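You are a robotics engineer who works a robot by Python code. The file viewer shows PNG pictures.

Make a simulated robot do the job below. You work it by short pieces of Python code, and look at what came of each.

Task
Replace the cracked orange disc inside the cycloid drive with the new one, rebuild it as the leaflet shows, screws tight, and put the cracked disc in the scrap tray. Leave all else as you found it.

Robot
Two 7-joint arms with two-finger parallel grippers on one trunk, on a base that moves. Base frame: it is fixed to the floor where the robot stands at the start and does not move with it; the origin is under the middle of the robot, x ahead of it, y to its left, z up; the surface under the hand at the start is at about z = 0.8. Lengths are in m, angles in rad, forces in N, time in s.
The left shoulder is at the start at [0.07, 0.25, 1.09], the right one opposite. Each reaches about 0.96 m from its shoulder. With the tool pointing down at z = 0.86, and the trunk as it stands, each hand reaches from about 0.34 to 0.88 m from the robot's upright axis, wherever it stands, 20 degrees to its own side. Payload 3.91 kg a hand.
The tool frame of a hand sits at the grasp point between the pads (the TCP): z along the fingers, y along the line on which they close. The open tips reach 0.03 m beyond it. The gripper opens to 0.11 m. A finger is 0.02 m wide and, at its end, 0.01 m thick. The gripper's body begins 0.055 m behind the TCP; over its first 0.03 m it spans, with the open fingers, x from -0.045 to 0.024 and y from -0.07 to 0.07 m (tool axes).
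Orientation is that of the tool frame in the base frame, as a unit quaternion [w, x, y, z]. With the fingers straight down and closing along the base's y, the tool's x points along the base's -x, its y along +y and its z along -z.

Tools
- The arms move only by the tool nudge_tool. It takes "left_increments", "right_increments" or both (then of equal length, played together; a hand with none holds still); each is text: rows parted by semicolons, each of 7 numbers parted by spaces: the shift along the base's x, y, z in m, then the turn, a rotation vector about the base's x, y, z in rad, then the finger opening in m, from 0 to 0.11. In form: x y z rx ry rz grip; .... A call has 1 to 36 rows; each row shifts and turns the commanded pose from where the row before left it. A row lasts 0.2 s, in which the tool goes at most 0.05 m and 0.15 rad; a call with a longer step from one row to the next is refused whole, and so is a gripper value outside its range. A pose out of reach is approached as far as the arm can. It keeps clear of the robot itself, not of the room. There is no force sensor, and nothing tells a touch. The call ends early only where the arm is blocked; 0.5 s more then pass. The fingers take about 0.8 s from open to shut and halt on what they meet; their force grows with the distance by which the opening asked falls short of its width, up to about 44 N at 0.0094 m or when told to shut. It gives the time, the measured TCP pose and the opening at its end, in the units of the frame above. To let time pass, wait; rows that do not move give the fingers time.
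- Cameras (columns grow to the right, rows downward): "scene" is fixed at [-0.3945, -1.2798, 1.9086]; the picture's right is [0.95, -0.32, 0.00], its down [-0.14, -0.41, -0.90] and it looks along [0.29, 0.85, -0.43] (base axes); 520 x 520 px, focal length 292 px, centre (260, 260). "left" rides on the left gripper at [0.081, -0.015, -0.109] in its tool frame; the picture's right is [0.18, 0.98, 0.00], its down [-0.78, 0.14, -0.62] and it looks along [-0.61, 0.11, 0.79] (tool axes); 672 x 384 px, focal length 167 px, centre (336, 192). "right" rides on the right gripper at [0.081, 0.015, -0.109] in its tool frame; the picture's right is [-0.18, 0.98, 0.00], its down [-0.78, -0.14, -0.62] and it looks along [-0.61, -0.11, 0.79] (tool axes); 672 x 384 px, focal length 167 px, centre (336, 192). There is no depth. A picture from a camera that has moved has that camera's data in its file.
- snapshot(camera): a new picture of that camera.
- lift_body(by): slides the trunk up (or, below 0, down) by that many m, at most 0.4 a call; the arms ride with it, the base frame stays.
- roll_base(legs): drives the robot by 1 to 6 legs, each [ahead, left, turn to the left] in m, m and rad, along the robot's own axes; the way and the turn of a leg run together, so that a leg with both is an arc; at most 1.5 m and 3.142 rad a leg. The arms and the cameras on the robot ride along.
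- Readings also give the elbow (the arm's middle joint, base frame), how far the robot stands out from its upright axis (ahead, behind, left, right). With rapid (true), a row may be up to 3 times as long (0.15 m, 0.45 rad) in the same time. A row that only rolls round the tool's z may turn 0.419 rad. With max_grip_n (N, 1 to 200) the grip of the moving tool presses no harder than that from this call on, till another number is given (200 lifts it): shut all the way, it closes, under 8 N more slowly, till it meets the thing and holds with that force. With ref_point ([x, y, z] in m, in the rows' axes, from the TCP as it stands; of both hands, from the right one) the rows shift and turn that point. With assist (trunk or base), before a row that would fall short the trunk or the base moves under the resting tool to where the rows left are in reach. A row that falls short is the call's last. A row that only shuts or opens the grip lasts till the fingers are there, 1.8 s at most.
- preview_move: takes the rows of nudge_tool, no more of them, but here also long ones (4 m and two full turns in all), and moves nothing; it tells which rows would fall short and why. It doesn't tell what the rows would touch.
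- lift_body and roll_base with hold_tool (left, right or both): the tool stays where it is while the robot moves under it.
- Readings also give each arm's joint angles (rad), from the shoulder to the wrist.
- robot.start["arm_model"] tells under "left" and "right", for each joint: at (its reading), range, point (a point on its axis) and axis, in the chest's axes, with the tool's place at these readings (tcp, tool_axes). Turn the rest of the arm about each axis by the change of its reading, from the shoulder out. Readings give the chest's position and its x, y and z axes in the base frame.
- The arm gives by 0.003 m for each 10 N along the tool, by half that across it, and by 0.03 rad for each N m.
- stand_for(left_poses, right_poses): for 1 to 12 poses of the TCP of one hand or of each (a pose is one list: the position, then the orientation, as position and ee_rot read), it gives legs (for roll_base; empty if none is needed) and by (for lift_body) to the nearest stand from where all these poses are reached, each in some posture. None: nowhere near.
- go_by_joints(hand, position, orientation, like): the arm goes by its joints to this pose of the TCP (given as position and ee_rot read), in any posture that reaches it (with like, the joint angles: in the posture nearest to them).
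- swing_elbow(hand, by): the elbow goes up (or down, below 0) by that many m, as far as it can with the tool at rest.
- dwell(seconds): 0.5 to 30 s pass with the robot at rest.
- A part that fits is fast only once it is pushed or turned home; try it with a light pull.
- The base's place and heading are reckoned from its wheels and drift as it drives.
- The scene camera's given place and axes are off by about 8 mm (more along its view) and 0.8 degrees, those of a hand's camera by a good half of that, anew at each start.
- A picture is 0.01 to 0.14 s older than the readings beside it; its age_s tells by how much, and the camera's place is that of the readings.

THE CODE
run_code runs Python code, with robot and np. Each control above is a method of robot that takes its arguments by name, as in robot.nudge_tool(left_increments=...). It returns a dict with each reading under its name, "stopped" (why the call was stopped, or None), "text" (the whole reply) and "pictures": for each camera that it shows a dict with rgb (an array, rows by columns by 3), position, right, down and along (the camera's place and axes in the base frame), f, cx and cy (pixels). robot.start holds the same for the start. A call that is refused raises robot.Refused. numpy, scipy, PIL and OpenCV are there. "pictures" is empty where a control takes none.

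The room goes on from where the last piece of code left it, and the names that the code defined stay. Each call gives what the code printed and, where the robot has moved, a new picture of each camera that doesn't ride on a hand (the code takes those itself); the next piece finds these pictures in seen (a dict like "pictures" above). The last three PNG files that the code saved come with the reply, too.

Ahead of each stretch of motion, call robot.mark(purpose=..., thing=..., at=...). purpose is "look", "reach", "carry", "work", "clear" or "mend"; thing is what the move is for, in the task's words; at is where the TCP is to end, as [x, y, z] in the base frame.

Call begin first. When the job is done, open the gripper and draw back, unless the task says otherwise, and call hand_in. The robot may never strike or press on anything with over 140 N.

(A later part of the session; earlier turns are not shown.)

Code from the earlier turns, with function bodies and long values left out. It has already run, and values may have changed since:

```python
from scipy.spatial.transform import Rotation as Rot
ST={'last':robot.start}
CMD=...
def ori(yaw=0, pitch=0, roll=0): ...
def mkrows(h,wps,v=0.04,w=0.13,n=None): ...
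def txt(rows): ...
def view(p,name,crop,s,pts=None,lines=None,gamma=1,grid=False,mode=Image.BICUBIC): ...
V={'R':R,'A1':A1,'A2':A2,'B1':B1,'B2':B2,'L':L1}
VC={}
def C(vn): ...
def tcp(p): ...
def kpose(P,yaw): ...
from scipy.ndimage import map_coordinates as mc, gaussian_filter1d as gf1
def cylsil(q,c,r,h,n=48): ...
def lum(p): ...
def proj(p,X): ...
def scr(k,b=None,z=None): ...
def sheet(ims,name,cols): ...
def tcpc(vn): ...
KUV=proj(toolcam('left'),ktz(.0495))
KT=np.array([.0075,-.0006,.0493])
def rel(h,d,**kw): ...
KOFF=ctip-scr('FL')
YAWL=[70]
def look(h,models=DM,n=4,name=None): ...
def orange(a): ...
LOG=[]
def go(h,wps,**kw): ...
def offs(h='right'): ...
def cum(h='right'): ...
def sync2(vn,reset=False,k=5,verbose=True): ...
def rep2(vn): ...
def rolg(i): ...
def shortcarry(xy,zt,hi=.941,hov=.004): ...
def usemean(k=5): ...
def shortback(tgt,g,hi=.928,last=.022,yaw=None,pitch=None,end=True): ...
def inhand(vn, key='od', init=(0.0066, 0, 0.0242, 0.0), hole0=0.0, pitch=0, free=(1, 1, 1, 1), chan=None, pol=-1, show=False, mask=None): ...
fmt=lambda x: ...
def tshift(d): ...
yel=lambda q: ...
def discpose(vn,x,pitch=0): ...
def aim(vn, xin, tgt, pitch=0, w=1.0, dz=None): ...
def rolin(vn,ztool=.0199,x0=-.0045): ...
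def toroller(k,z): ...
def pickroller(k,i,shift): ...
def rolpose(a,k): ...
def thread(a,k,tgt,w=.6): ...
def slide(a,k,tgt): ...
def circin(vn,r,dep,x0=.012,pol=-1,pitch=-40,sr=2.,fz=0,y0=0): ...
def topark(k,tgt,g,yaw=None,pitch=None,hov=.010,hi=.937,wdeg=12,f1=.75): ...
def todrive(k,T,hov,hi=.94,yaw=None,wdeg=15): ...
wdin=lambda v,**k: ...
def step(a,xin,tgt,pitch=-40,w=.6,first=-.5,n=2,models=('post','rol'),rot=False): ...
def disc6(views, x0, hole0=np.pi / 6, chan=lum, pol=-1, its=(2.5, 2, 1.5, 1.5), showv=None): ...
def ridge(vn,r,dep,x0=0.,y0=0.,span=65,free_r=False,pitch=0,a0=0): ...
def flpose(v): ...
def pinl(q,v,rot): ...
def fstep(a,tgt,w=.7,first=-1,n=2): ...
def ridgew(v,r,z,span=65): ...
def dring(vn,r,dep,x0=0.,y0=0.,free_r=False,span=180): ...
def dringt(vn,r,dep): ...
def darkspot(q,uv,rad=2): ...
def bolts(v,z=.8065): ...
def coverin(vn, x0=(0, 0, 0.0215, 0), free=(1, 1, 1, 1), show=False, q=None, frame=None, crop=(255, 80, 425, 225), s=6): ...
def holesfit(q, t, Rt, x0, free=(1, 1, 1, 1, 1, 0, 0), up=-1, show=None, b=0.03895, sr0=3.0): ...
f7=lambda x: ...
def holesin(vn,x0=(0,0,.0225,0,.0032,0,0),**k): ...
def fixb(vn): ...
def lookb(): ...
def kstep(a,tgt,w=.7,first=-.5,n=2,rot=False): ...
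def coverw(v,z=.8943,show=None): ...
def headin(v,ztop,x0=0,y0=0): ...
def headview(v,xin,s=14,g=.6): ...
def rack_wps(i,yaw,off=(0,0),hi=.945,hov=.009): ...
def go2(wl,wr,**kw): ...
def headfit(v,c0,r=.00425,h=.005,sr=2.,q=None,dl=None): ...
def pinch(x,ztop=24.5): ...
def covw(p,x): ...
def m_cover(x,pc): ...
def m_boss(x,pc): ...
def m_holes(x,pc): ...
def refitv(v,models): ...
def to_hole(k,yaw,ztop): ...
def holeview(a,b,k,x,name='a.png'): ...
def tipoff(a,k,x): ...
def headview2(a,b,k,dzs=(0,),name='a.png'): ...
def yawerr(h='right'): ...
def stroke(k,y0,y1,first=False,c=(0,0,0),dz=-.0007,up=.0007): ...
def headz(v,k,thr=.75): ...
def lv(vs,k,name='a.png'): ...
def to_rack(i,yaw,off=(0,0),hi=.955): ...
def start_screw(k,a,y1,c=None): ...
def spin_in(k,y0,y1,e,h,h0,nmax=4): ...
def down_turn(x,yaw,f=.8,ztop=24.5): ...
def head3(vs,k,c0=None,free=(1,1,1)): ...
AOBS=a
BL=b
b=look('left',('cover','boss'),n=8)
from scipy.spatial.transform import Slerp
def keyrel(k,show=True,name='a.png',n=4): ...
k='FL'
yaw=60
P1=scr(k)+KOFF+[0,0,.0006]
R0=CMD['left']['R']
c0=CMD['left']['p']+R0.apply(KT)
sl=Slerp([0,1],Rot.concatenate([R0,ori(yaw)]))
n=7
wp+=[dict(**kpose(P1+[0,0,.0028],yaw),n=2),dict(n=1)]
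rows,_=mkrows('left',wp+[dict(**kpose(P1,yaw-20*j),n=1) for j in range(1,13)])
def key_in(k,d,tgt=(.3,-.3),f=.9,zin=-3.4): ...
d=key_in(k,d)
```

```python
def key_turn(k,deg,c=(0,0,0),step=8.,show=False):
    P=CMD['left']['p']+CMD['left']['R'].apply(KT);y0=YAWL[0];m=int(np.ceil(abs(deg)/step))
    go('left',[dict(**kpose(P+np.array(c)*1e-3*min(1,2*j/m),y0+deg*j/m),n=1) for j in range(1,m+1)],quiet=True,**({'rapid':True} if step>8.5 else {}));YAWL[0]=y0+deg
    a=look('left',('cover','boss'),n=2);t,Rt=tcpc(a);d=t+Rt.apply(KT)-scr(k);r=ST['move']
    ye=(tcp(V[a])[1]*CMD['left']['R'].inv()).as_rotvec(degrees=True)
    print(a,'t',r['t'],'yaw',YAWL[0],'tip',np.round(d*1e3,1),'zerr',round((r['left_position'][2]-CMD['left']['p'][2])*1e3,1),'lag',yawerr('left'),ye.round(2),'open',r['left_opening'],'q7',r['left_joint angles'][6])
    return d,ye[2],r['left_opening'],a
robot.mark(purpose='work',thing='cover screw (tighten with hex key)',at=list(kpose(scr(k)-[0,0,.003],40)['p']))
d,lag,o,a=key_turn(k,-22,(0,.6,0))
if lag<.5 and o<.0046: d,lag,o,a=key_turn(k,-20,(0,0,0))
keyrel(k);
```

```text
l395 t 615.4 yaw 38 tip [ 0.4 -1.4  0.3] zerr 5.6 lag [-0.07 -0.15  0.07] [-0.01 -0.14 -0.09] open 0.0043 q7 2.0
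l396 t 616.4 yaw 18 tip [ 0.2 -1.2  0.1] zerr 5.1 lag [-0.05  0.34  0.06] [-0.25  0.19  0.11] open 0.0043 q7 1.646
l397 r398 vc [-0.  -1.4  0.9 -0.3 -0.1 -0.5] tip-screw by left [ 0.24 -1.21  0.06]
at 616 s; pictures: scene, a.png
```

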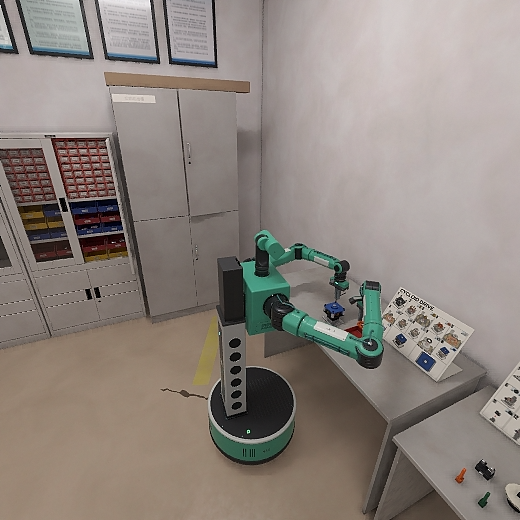

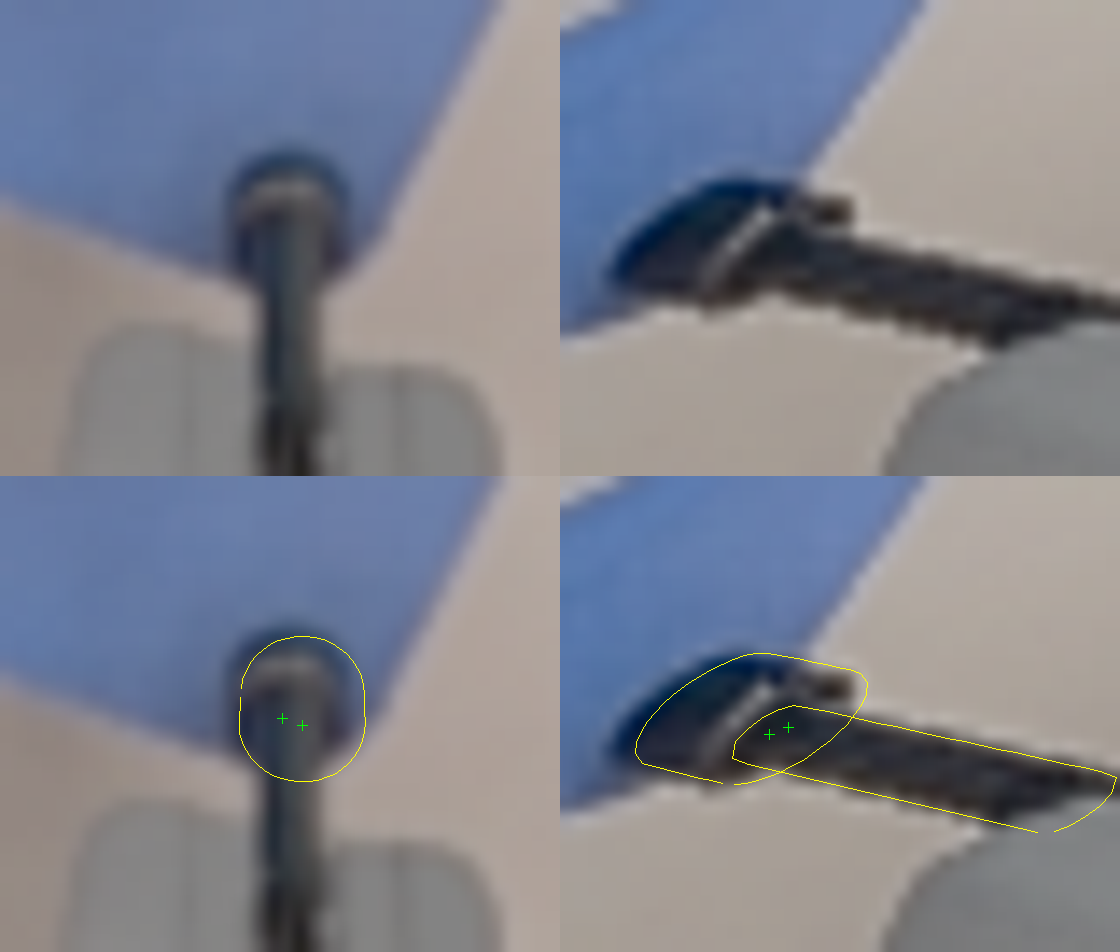

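```python
d,lag,o,a=key_turn(k,-22,(0,0,0))
if d[2]>-.0015 and lag<.5 and o<.0046: d,lag,o,a=key_turn(k,-22,(0,0,0))
keyrel(k);
```

```text
l399 t 617.5 yaw -4 tip [ 0.1 -1.   0.1] zerr 4.8 lag [-0.45  0.25 -0.01] [-0.47  0.12  0.08] open 0.0043 q7 1.264
l400 t 618.6 yaw -26 tip [ 0.  -0.9  0.2] zerr 5.5 lag [0.08 0.33 0.12] [-0.05  0.11  0.01] open 0.0043 q7 0.887
l401 r402 vc [-0.7 -0.8  0.9 -0.2  0.1 -0.4] tip-screw by left [ 0.04 -0.95  0.21]
at 619 s; pictures: scene, a.png
```

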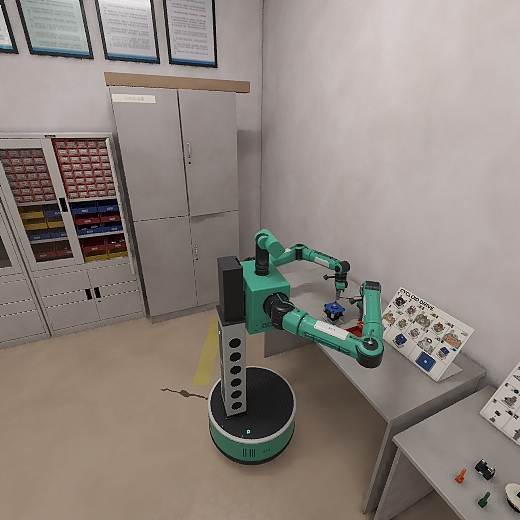

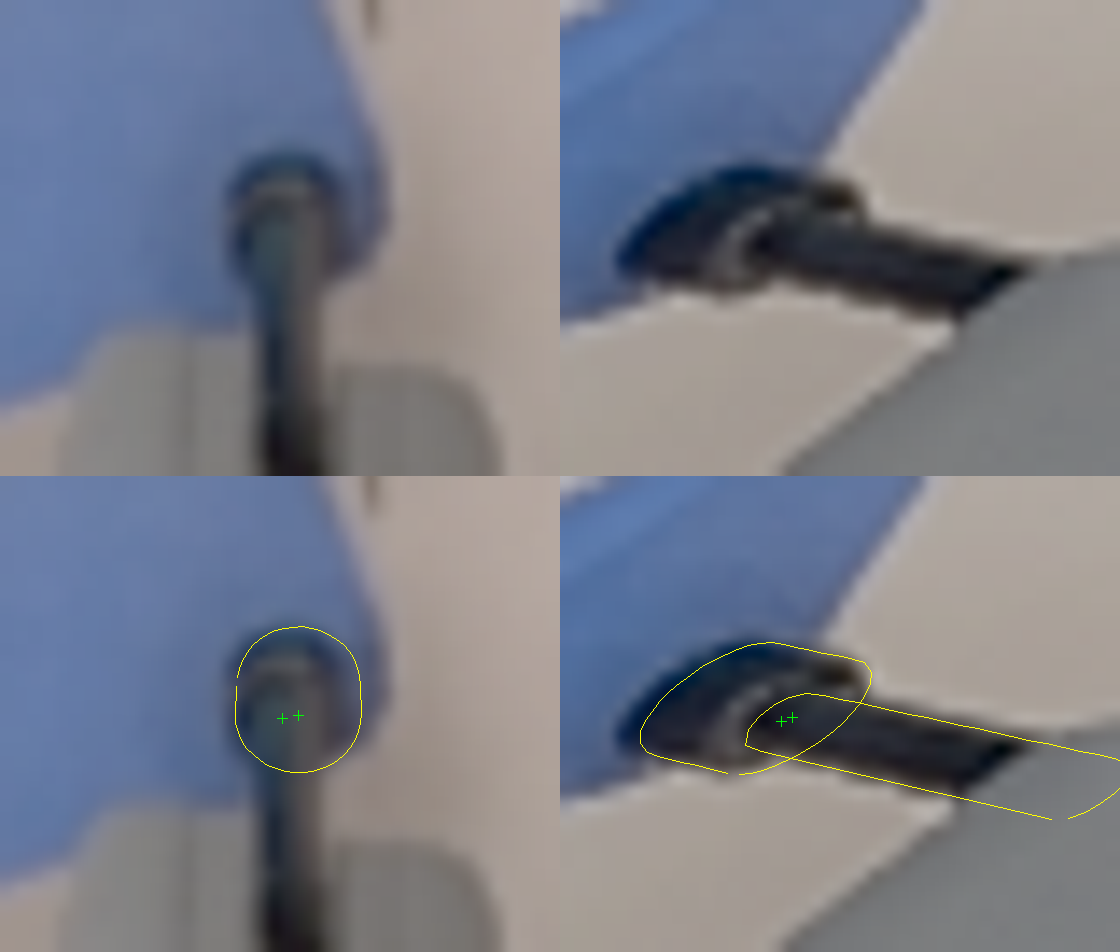

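```python
ims=[np.array(view(V[v],None,(322,144,348,170),14,gamma=.55)) for v in('l3','l7','l9','l15','l25','l393','l397','l399','l401','l391')]
sheet(ims,'a.png',5)
ims=[]
for v in('r2','r4','r8','r10','r392','r394','r398','r402'):
    qb=C(v);u0=proj(qb,scr('FL')).astype(int);ims.append(np.array(view(qb,None,(u0[0]-14,u0[1]-10,u0[0]+18,u0[1]+10),14,gamma=.5)))
sheet(ims,'b.png',4)
```

```text
at 619 s; pictures: a.png, b.png
```

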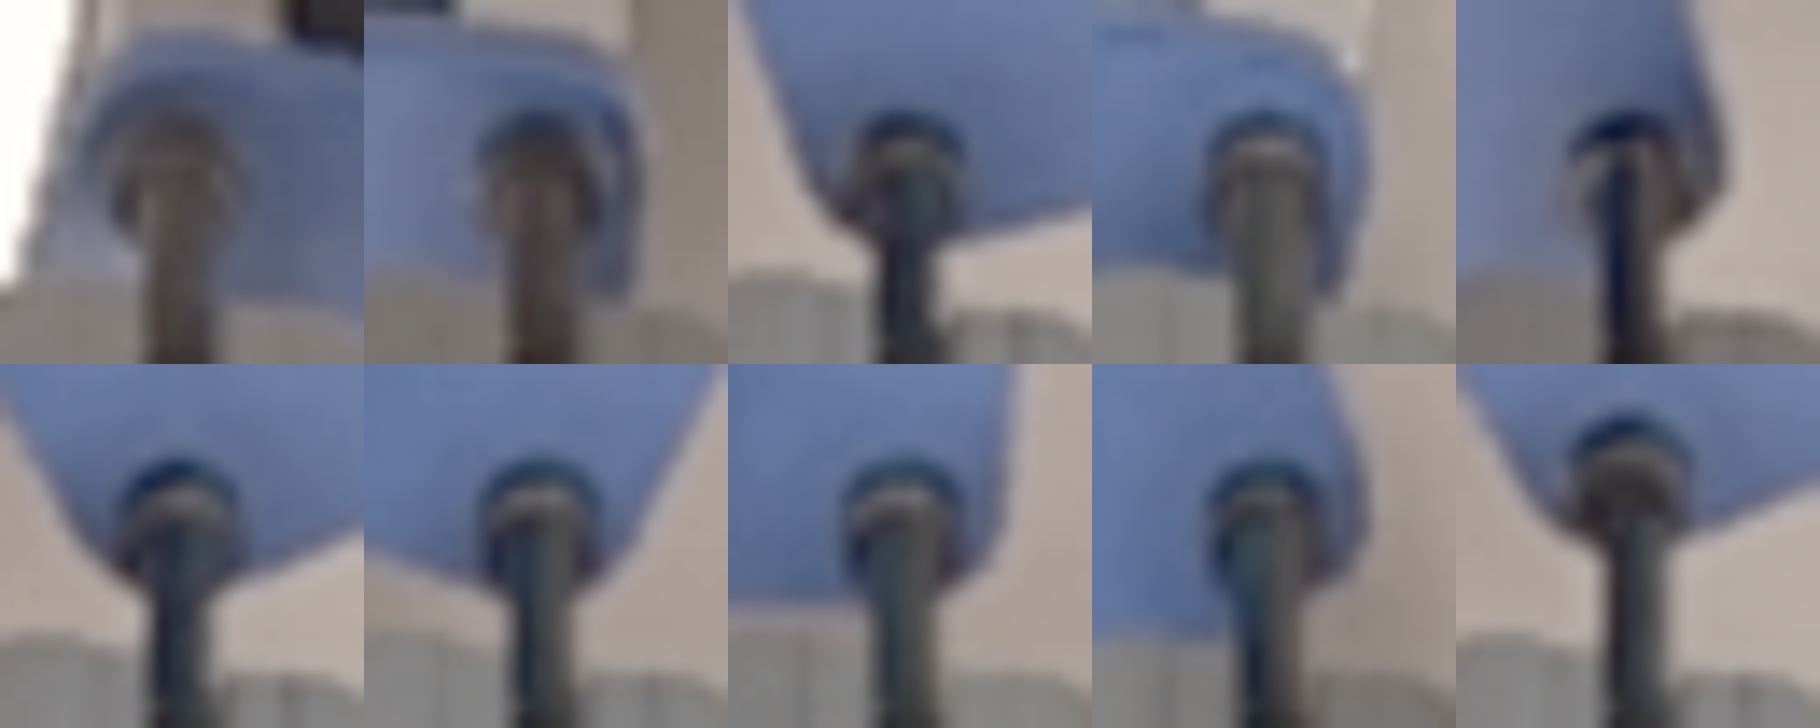

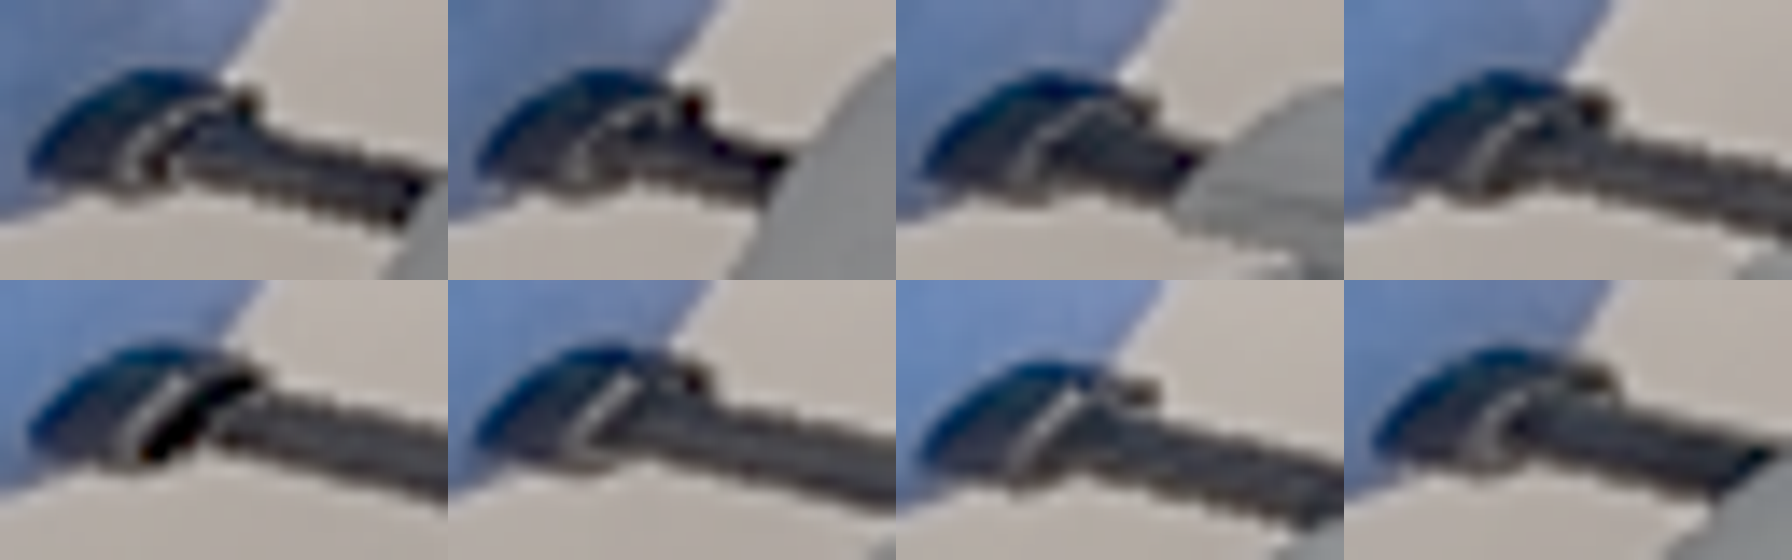

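View /workdir/runs/start0/a.png

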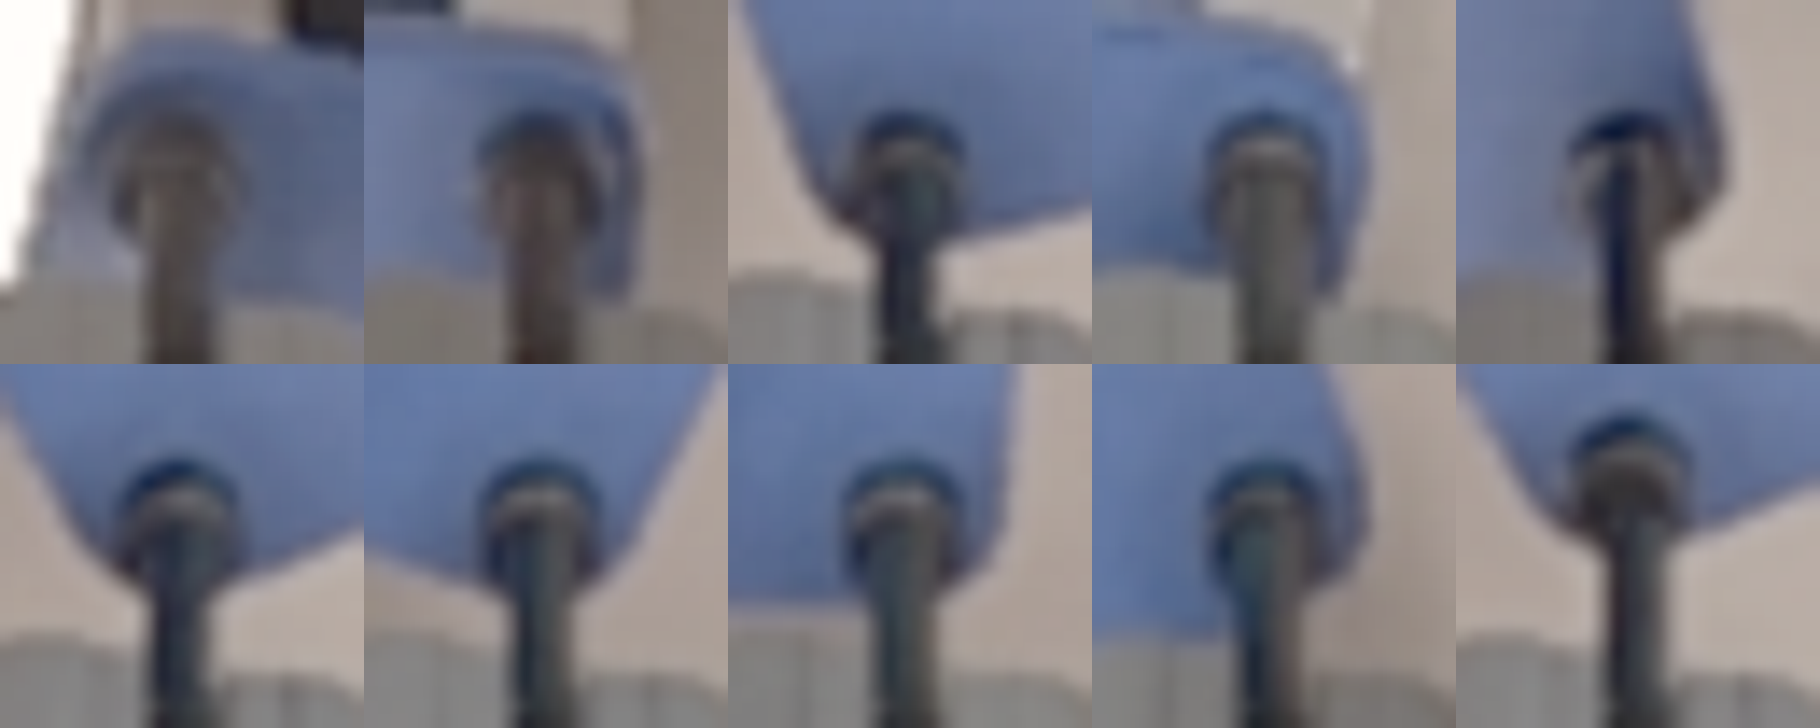

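View /workdir/runs/start0/b.png

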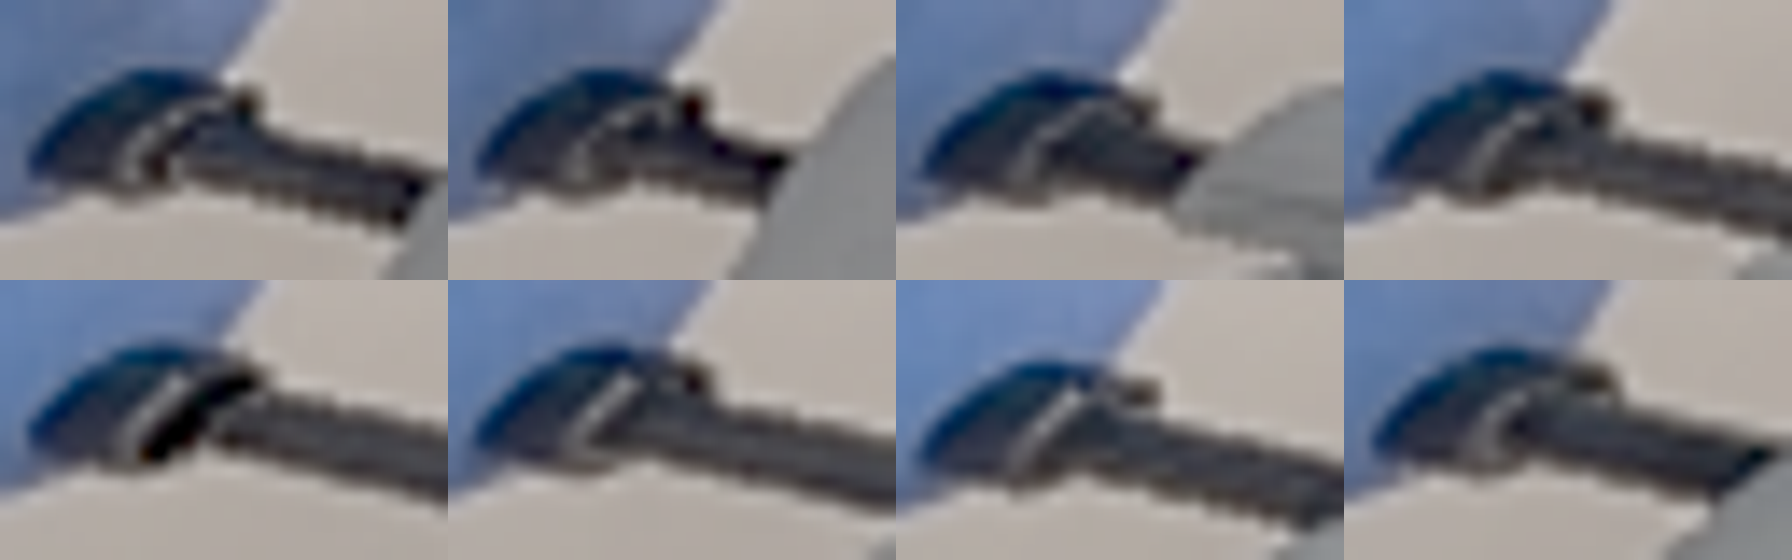

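```python
for i in range(4):
    d,lag,o,a=key_turn(k,-25,(0,0,0))
    if d[2]<-.0015 or lag>.45 or o>.0045: break
keyrel(k);
```

```text
l403 t 619.8 yaw -51 tip [-0.1 -0.5 -2.7] zerr 4.0 lag [0.04 0.36 0.07] [-0.    0.52  0.03] open 0.0043 q7 0.454
l404 r405 vc [-0.6  1.2 -0.1  0.3  0.  -0.4] tip-screw by left [-0.03 -0.49 -2.57]
at 620 s; pictures: scene, a.png
```

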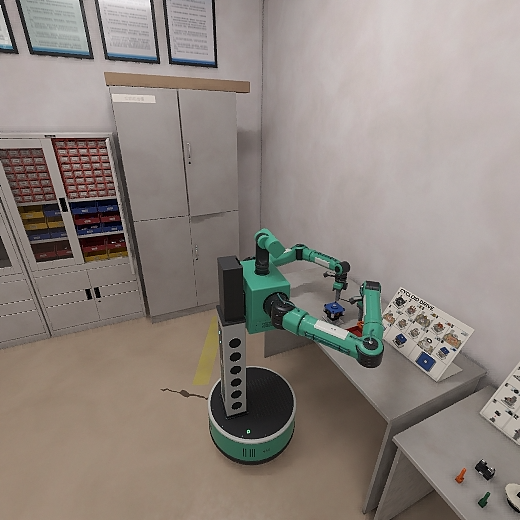

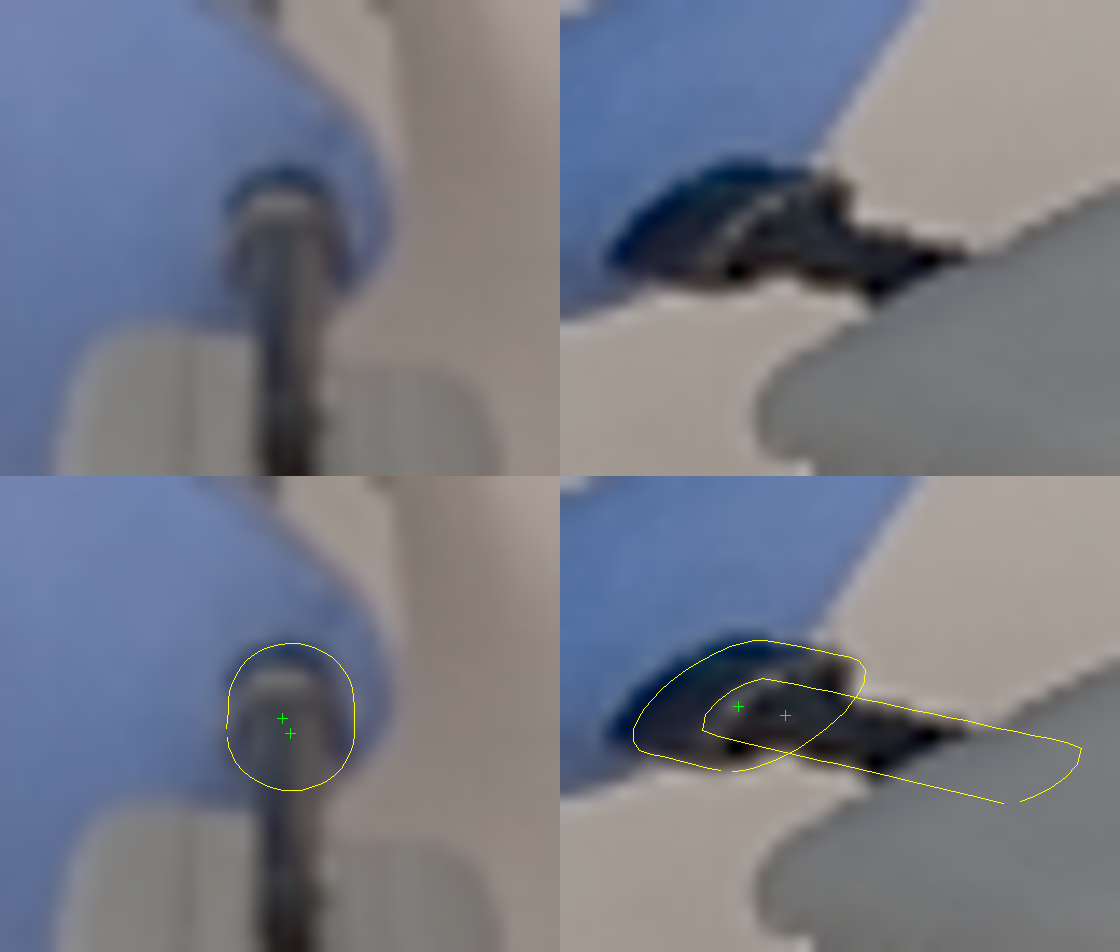

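```python
for i in range(7):
    d,lag,o,a=key_turn(k,-15,(0,0,0))
    if d[2]>-.0012 or lag>.45 or o>.0045: break
keyrel(k);
```

```text
l406 t 620.7 yaw -66 tip [-0.4 -0.9 -4.2] zerr 3.1 lag [-0.03  0.16 -0.17] [-0.07  0.06 -0.01] open 0.0043 q7 0.197
l407 t 621.5 yaw -81 tip [-0.3 -0.9 -3.3] zerr 2.2 lag [-0.48 -0.04 -0.08] [-0.39  0.05 -0.01] open 0.0043 q7 -0.058
l408 t 622.3 yaw -96 tip [-0.1 -0.9 -3.3] zerr 2.2 lag [-0.16  0.01 -0.  ] [-0.16  0.07 -0.01] open 0.0043 q7 -0.314
l409 t 623.0 yaw -111 tip [-0.9 -1.1 -4. ] zerr 2.5 lag [ 0.16 -0.03 -0.03] [ 0.08  0.06 -0.12] open 0.0043 q7 -0.571
l410 t 623.7 yaw -126 tip [-0.3 -0.2 -2.5] zerr 2.1 lag [-0.1  -0.31  0.  ] [-0.23 -0.34 -0.06] open 0.0043 q7 -0.826
l411 t 624.7 yaw -141 tip [-0.9 -0.4 -3.2] zerr 3.1 lag [-0.29 -0.22 -0.1 ] [-0.23 -0.15 -0.14] open 0.0043 q7 -1.089
l412 t 625.4 yaw -156 tip [-1.8 -0.7 -2.9] zerr 2.1 lag [-0.2  -0.16 -0.1 ] [-0.35 -0.09 -0.3 ] open 0.0043 q7 -1.353
l413 r414 vc [-1.6 -0.2  0.8 -0.1  0.3 -0.1] tip-screw by left [-1.91 -0.84 -3.  ]
at 625 s; pictures: scene, a.png
```

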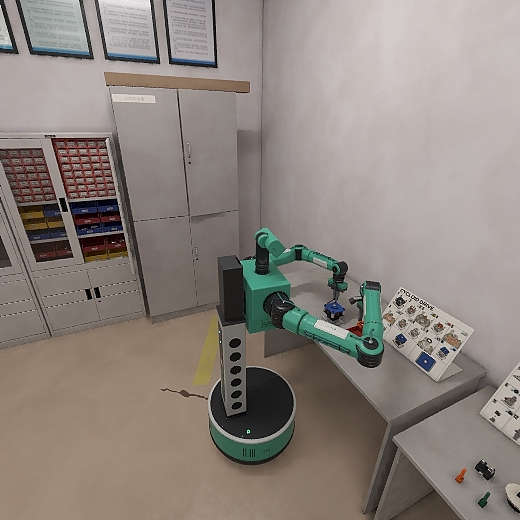

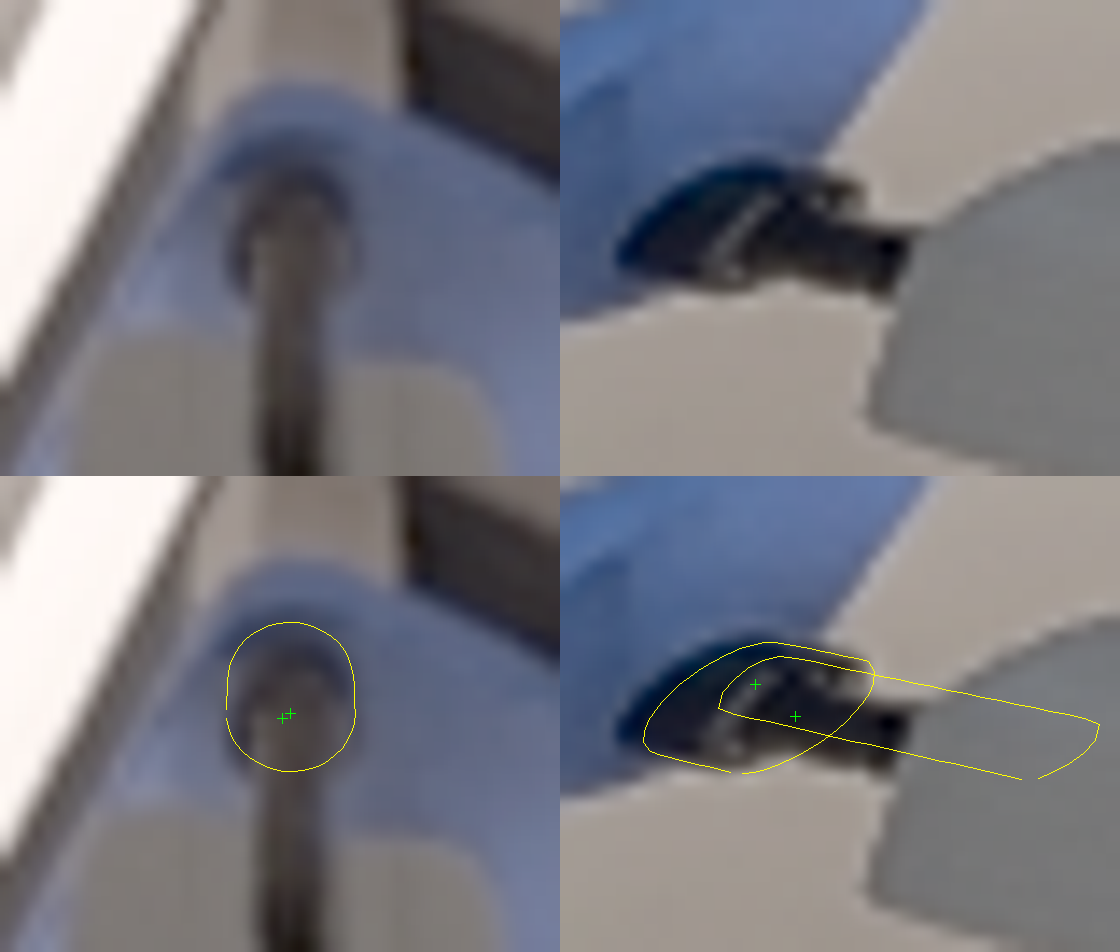

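```python
P=CMD['left']['p']+CMD['left']['R'].apply(KT)
rows,_=mkrows('left',[dict(**kpose(P,YAWL[0]-8*j),n=1) for j in range(1,14)]);print(robot.preview_move(left_increments=txt(rows))['text'][:400]);print(robot.start['arm_model']['left'] if False else [j['range'] for j in robot.start['arm_model']['left']['joints']] if 'joints' in robot.start['arm_model']['left'] else robot.start['arm_model']['left'])
```

```text
left hand would fall short: row 13 (row 13: joint 7 at its end (1 is at the shoulder); short by 0.001 m and 0.14 rad; another posture of the arm reaches the last pose; with assist the robot looks for a place from which the rows are in reach)
{'at': [1.56224, 0.68347, -1.11701, 1.44827, 1.50238, -2.01254, 0.74735], 'range': [[-1.15192, 2.96706], [-0.40143, 2.56563], [-2.56563, 2.56563], [0.03491, 2.51327], [-2.86234, 2.86234], [-2.00713, 2.00713], [-3.00197, 3.00197]], 'point': [[0.0655, 0.1743, 0.0006], [0.0655, 0.2499, 0.0006], [0.1585, 0.3257, 0.0002], [0.387, 0.4885, 0.008], [0.4792, 0.43, 0.058], [0.6452, 0.2754, 0.1667], [0.6456, 0.2754, 0.1117]], 'axis': [[0.0, -1.0, -0.0001], [0.0044, -0.0001, 1.0], [-0.7754, -0.6315, 0.0034], [0.2728, -0.3398, -0.9001], [-0.66, 0.6146, -0.4321], [-0.6797, -0.7335, -0.0051], [-0.0072, -0.0003, 1.0]], 'slides': [False, False, False, False, False, False, False], 'tcp': [0.6466, 0.2754, -0.0233], 'tool_axes': [[-1.0, 0.0001, -0.0072], [0.0001, 1.0, 0.0003], [0.0072, 0.0003, -1.0]]}
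at 625 s; pictures: scene
```

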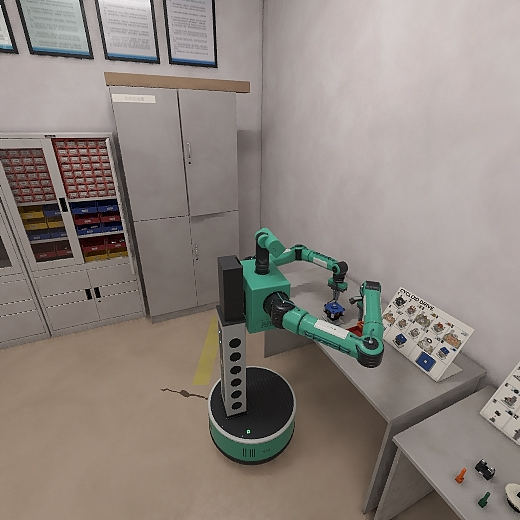

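```python
for i in range(5):
    d,lag,o,a=key_turn(k,-17,(0,0,0))
    if d[2]>-.0012 or lag>.4 or o>.0045: break
keyrel(k);
```

```text
l415 t 626.3 yaw -173 tip [-1.1 -1.2 -3.6] zerr 3.4 lag [-0.69 -0.04 -0.  ] [-0.69 -0.14 -0.17] open 0.0043 q7 -1.648
l416 t 627.2 yaw -190 tip [-0.1 -0.5 -2.6] zerr 2.8 lag [-0.12 -0.1  -0.21] [-0.22 -0.08 -0.29] open 0.0043 q7 -1.948
l417 t 628.0 yaw -207 tip [-0.  -0.5 -2.4] zerr 2.3 lag [-0.36 -0.03  0.29] [-0.3  -0.14  0.24] open 0.0043 q7 -2.241
l418 t 629.0 yaw -224 tip [ 0.5 -0.7 -2.4] zerr 3.5 lag [-0.45 -0.19 -0.05] [-0.37 -0.19 -0.11] open 0.0043 q7 -2.545
l419 t 629.9 yaw -241 tip [ 0.5 -0.6 -2.4] zerr 3.0 lag [-0.45  0.13  0.07] [-0.35  0.08  0.14] open 0.0043 q7 -2.847
l420 r421 vc [ 0.8 -0.2  0.4 -0.1  0.1 -0.4] tip-screw by left [ 0.51 -0.63 -2.46]
at 630 s; pictures: scene, a.png
```

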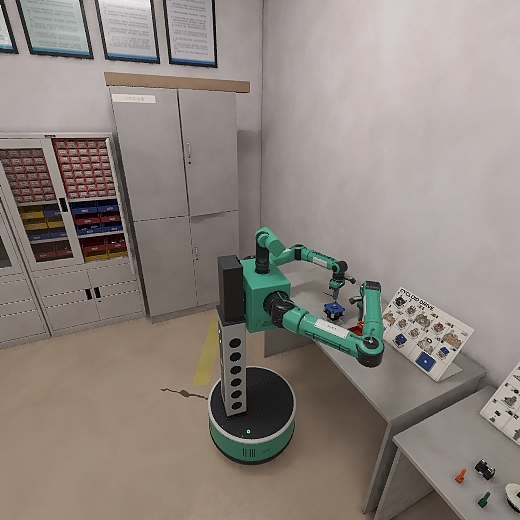

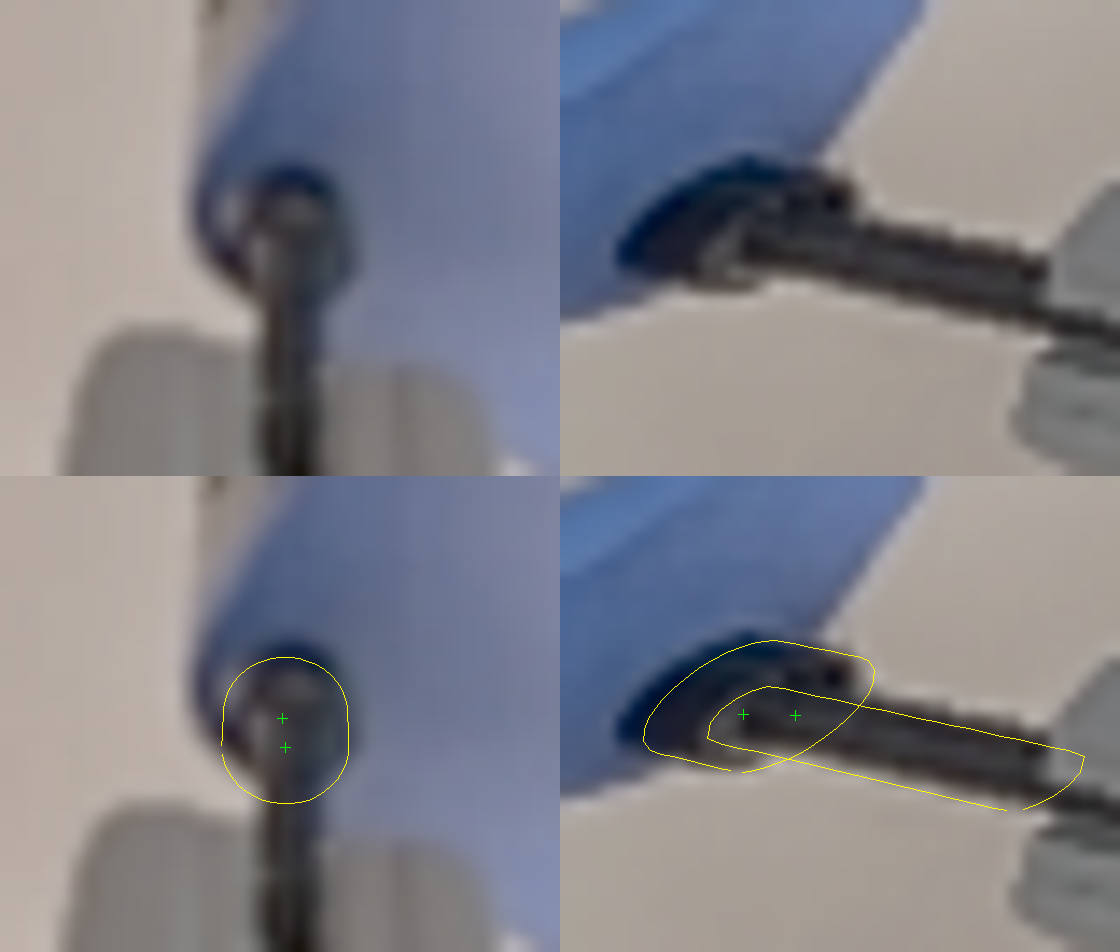

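```python
vs=[AOBS,'r392','r394','r398','r402','r405','r414','r421']
u0=proj(C(AOBS),scr('FL')).astype(int);print(u0)
def regs(v,ref,c,r,msk=None,rng=1.5):
    g0=lum(V[ref]);g1=lum(V[v]);xs,ys=np.meshgrid(np.arange(-r,r+.1,.5),np.arange(-r,r+.1,.5));m=xs**2+ys**2<=r*r
    if msk is not None: m&=msk(xs,ys)
    xs,ys=xs[m],ys[m];t=mc(g0,[c[1]-.5+ys,c[0]-.5+xs],order=3);t=(t-t.mean())/t.std()
    def f(d):
        w=mc(g1,[c[1]-.5+ys+d[1],c[0]-.5+xs+d[0]],order=3,prefilter=False);return -np.mean(t*(w-w.mean())/w.std())
    from scipy.optimize import minimize
    o=minimize(f,[0,0],method='Nelder-Mead',options=dict(initial_simplex=[[0,0],[.4,0],[0,.4]]));return o.x.round(2),round(-o.fun,2)
q=C(AOBS);J=proj(q,scr('FL')+[0,0,.001])-proj(q,scr('FL'));print('px per mm',J)
cc=proj(q,scr('FL')+[-.0038,.0015,0]);cb=proj(q,scr('FL')+[.003,-.003,-.006]);cn=proj(q,scr('NR'));cf=proj(q,scr('FR'))
for v in vs: print(v,V[v]['read']['t'],'corner',regs(v,'r392',cc,3,lambda x,y:y<1.5),'base',regs(v,'r392',cb,3.5),'NR',regs(v,'r392',cn,9),'FR',regs(v,'r392',cf,8))
sheet([np.array(view(V[v],None,(u0[0]-16,u0[1]-10,u0[0]+12,u0[1]+10),16,gamma=.6,pts=[cc,cb])) for v in vs],'a.png',4)
```

```text
[607 122]
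px per mm [1.1185 0.2542]
r389 610.4 corner (array([-1.02,  0.34]), np.float64(0.96)) base (array([-1.17,  0.16]), np.float64(0.97)) NR (array([-1.42,  0.4 ]), np.float64(0.98)) FR (array([-0.89,  0.25]), np.float64(0.97))
r392 613.4 corner (array([-0.17,  0.04]), np.float64(0.99)) base (array([-0.06, -0.1 ]), np.float64(0.99)) NR (array([-0.01,  0.  ]), np.float64(0.99)) FR (array([-0.01, -0.01]), np.float64(0.99))
r394 614.4 corner (array([-0.21,  0.06]), np.float64(0.98)) base (array([-0.24,  0.  ]), np.float64(0.98)) NR (array([-0.18,  0.35]), np.float64(0.98)) FR (array([-0.08,  0.1 ]), np.float64(0.99))
r398 616.4 corner (array([-0.45,  0.26]), np.float64(0.97)) base (array([-0.53,  0.31]), np.float64(0.98)) NR (array([-0.32,  0.56]), np.float64(0.98)) FR (array([-0.16,  0.22]), np.float64(0.98))
r402 618.6 corner (array([0.25, 0.24]), np.float64(0.98)) base (array([0.02, 0.15]), np.float64(0.98)) NR (array([0.49, 0.32]), np.float64(0.98)) FR (array([0.49, 0.26]), np.float64(0.98))
r405 619.8 corner (array([ 0.65, -0.07]), np.float64(0.98)) base (array([0.48, 0.02]), np.float64(0.97)) NR (array([ 0.73, -0.05]), np.float64(0.98)) FR (array([0.7 , 0.12]), np.float64(0.98))
r414 625.4 corner (array([-0.01, -0.14]), np.float64(0.95)) base (array([ 0.13, -0.24]), np.float64(0.95)) NR (array([0.76, 0.08]), np.float64(0.98)) FR (array([0.61, 0.17]), np.float64(0.98))
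r421 629.9 corner (array([-0.15, -0.02]), np.float64(0.97)) base (array([ 0.  , -0.21]), np.float64(0.97)) NR (array([ 0.72, -0.01]), np.float64(0.98)) FR (array([0.48, 0.17]), np.float64(0.98))
at 630 s; pictures: a.png
```

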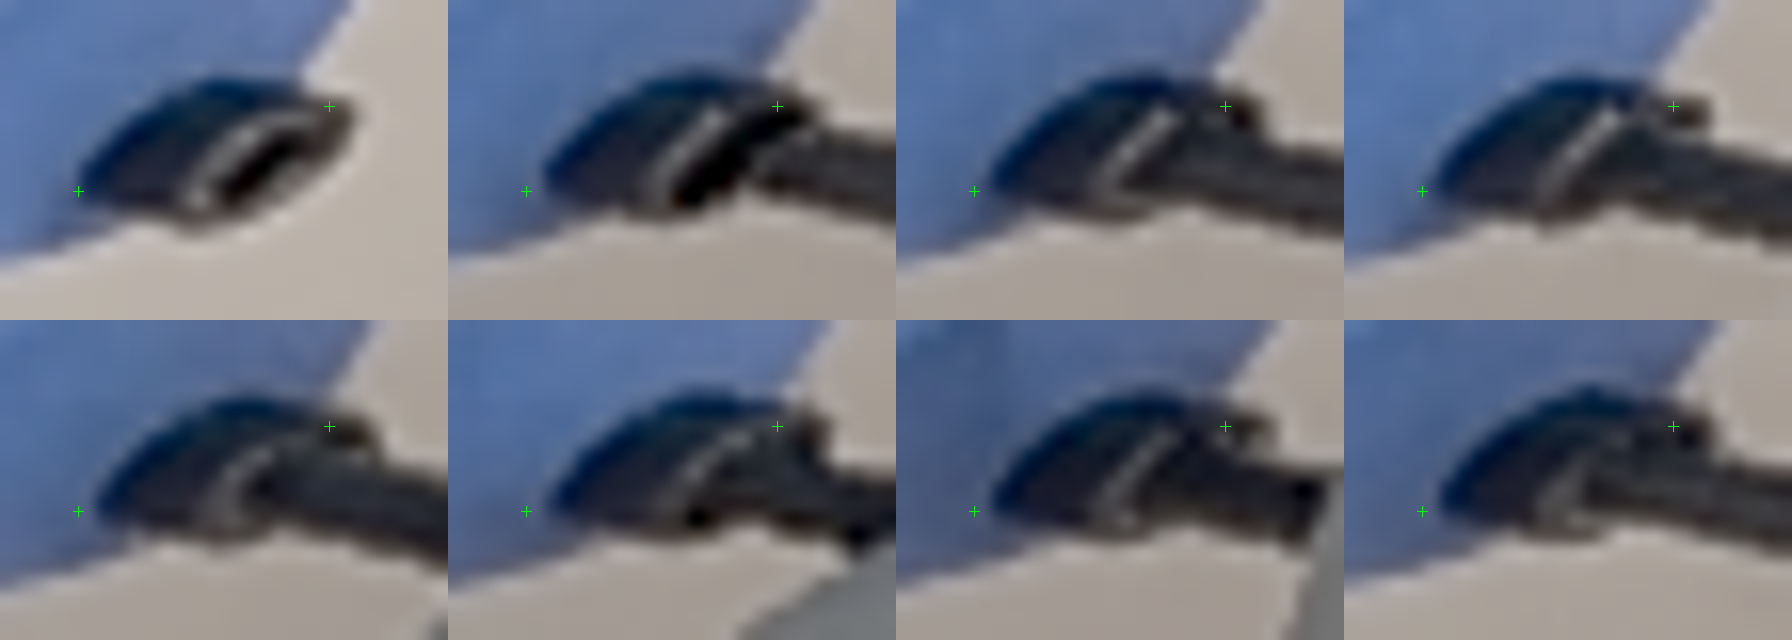

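```python
def reindex(k,back,c=(0,0,0)):
    P=CMD['left']['p']+CMD['left']['R'].apply(KT);y0=YAWL[0];m=int(np.ceil(back/23.5));up=P+[0,0,.009];P1=P+np.array(c)*1e-3
    wp=[dict(**kpose(up,y0),n=2)]+[dict(**kpose(up+[0,0,.001],y0+back*j/m),n=1) for j in range(1,m+1)]+[dict(**kpose(P1+[0,0,.007],y0+back),n=2),dict(**kpose(P1,y0+back),n=2),dict(n=1)]
    go('left',wp,rapid=True);YAWL[0]=y0+back;return keyrel(k)
d=reindex(k,303,(0,0,0))
```

```text
left t=633.9 tcp [0.5546 0.0302 0.9501] err [-3.   0.6  5.4] rot [ 0.23  0.14 -0.26] open 0.0043 q [ 1.56  0.39 -1.46  1.73  1.57 -1.68  2.42] elb z 1.1044
l422 r423 vc [ 1.  -0.9 -0.1 -0.1 -0.2 -0.5] tip-screw by left [0.21 1.32 0.36]
at 634 s; pictures: scene, a.png
```

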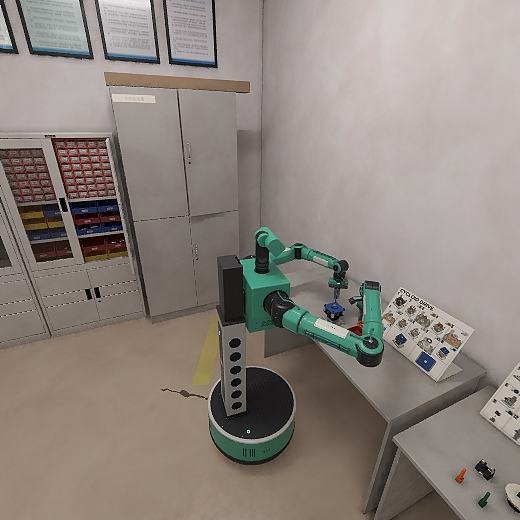

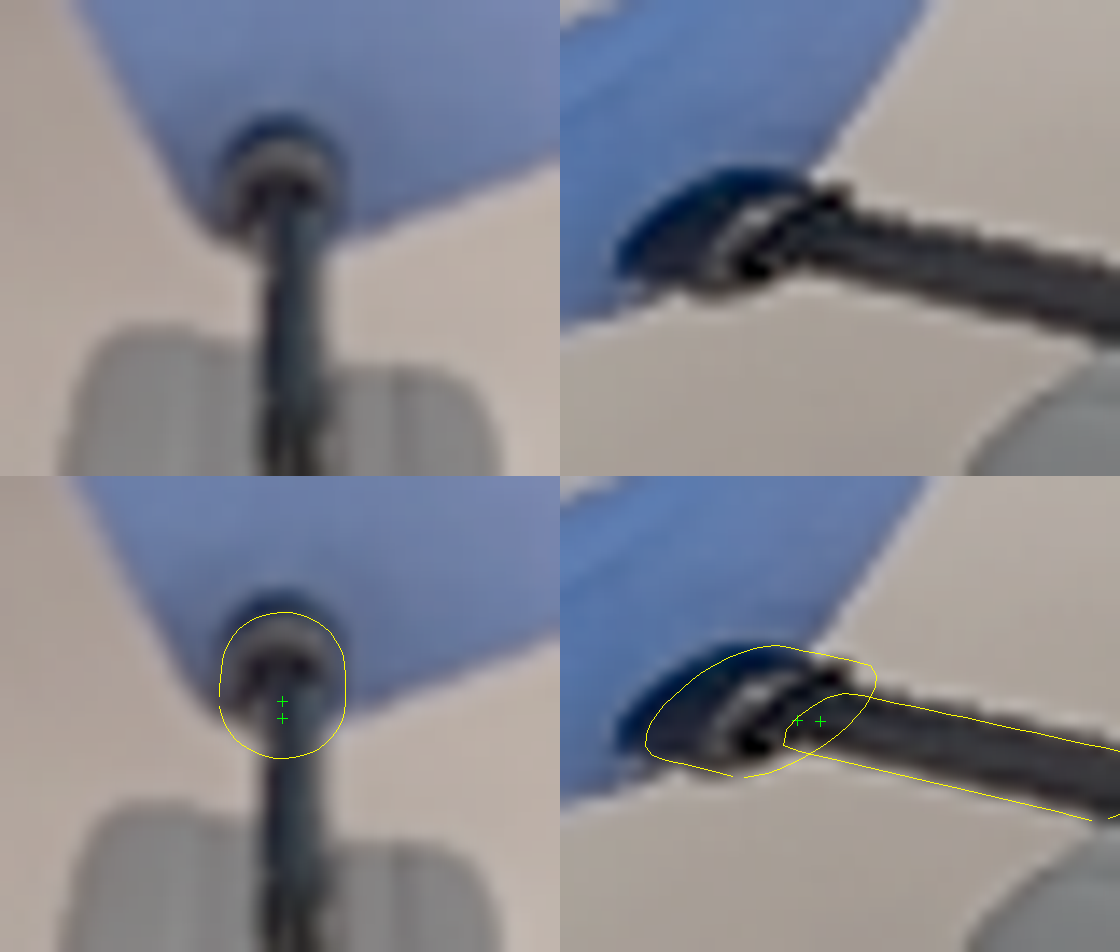

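```python
robot.mark(purpose='mend',thing='cover screw (hex key)',at=list(kpose(scr(k)-[0,0,.003],YAWL[0])['p']))
go('left',[rel('left',[0,-.5,3.6],n=1),rel('left',[.1,-1.9,3.6],n=1),dict(n=1),rel('left',[.1,-1.9,0],n=2),dict(n=1)]);d=keyrel(k)
```

```text
left t=635.3 tcp [0.556  0.0277 0.9478] err [-1.7  0.   3.1] rot [ 0.08  0.12 -0.32] open 0.0043 q [ 1.55  0.39 -1.46  1.73  1.57 -1.67  2.42] elb z 1.1048
l424 r425 vc [-0.2 -0.6 -0.5  0.  -0.  -0.4] tip-screw by left [ 0.38 -1.02 -2.31]
at 635 s; pictures: scene, a.png
```

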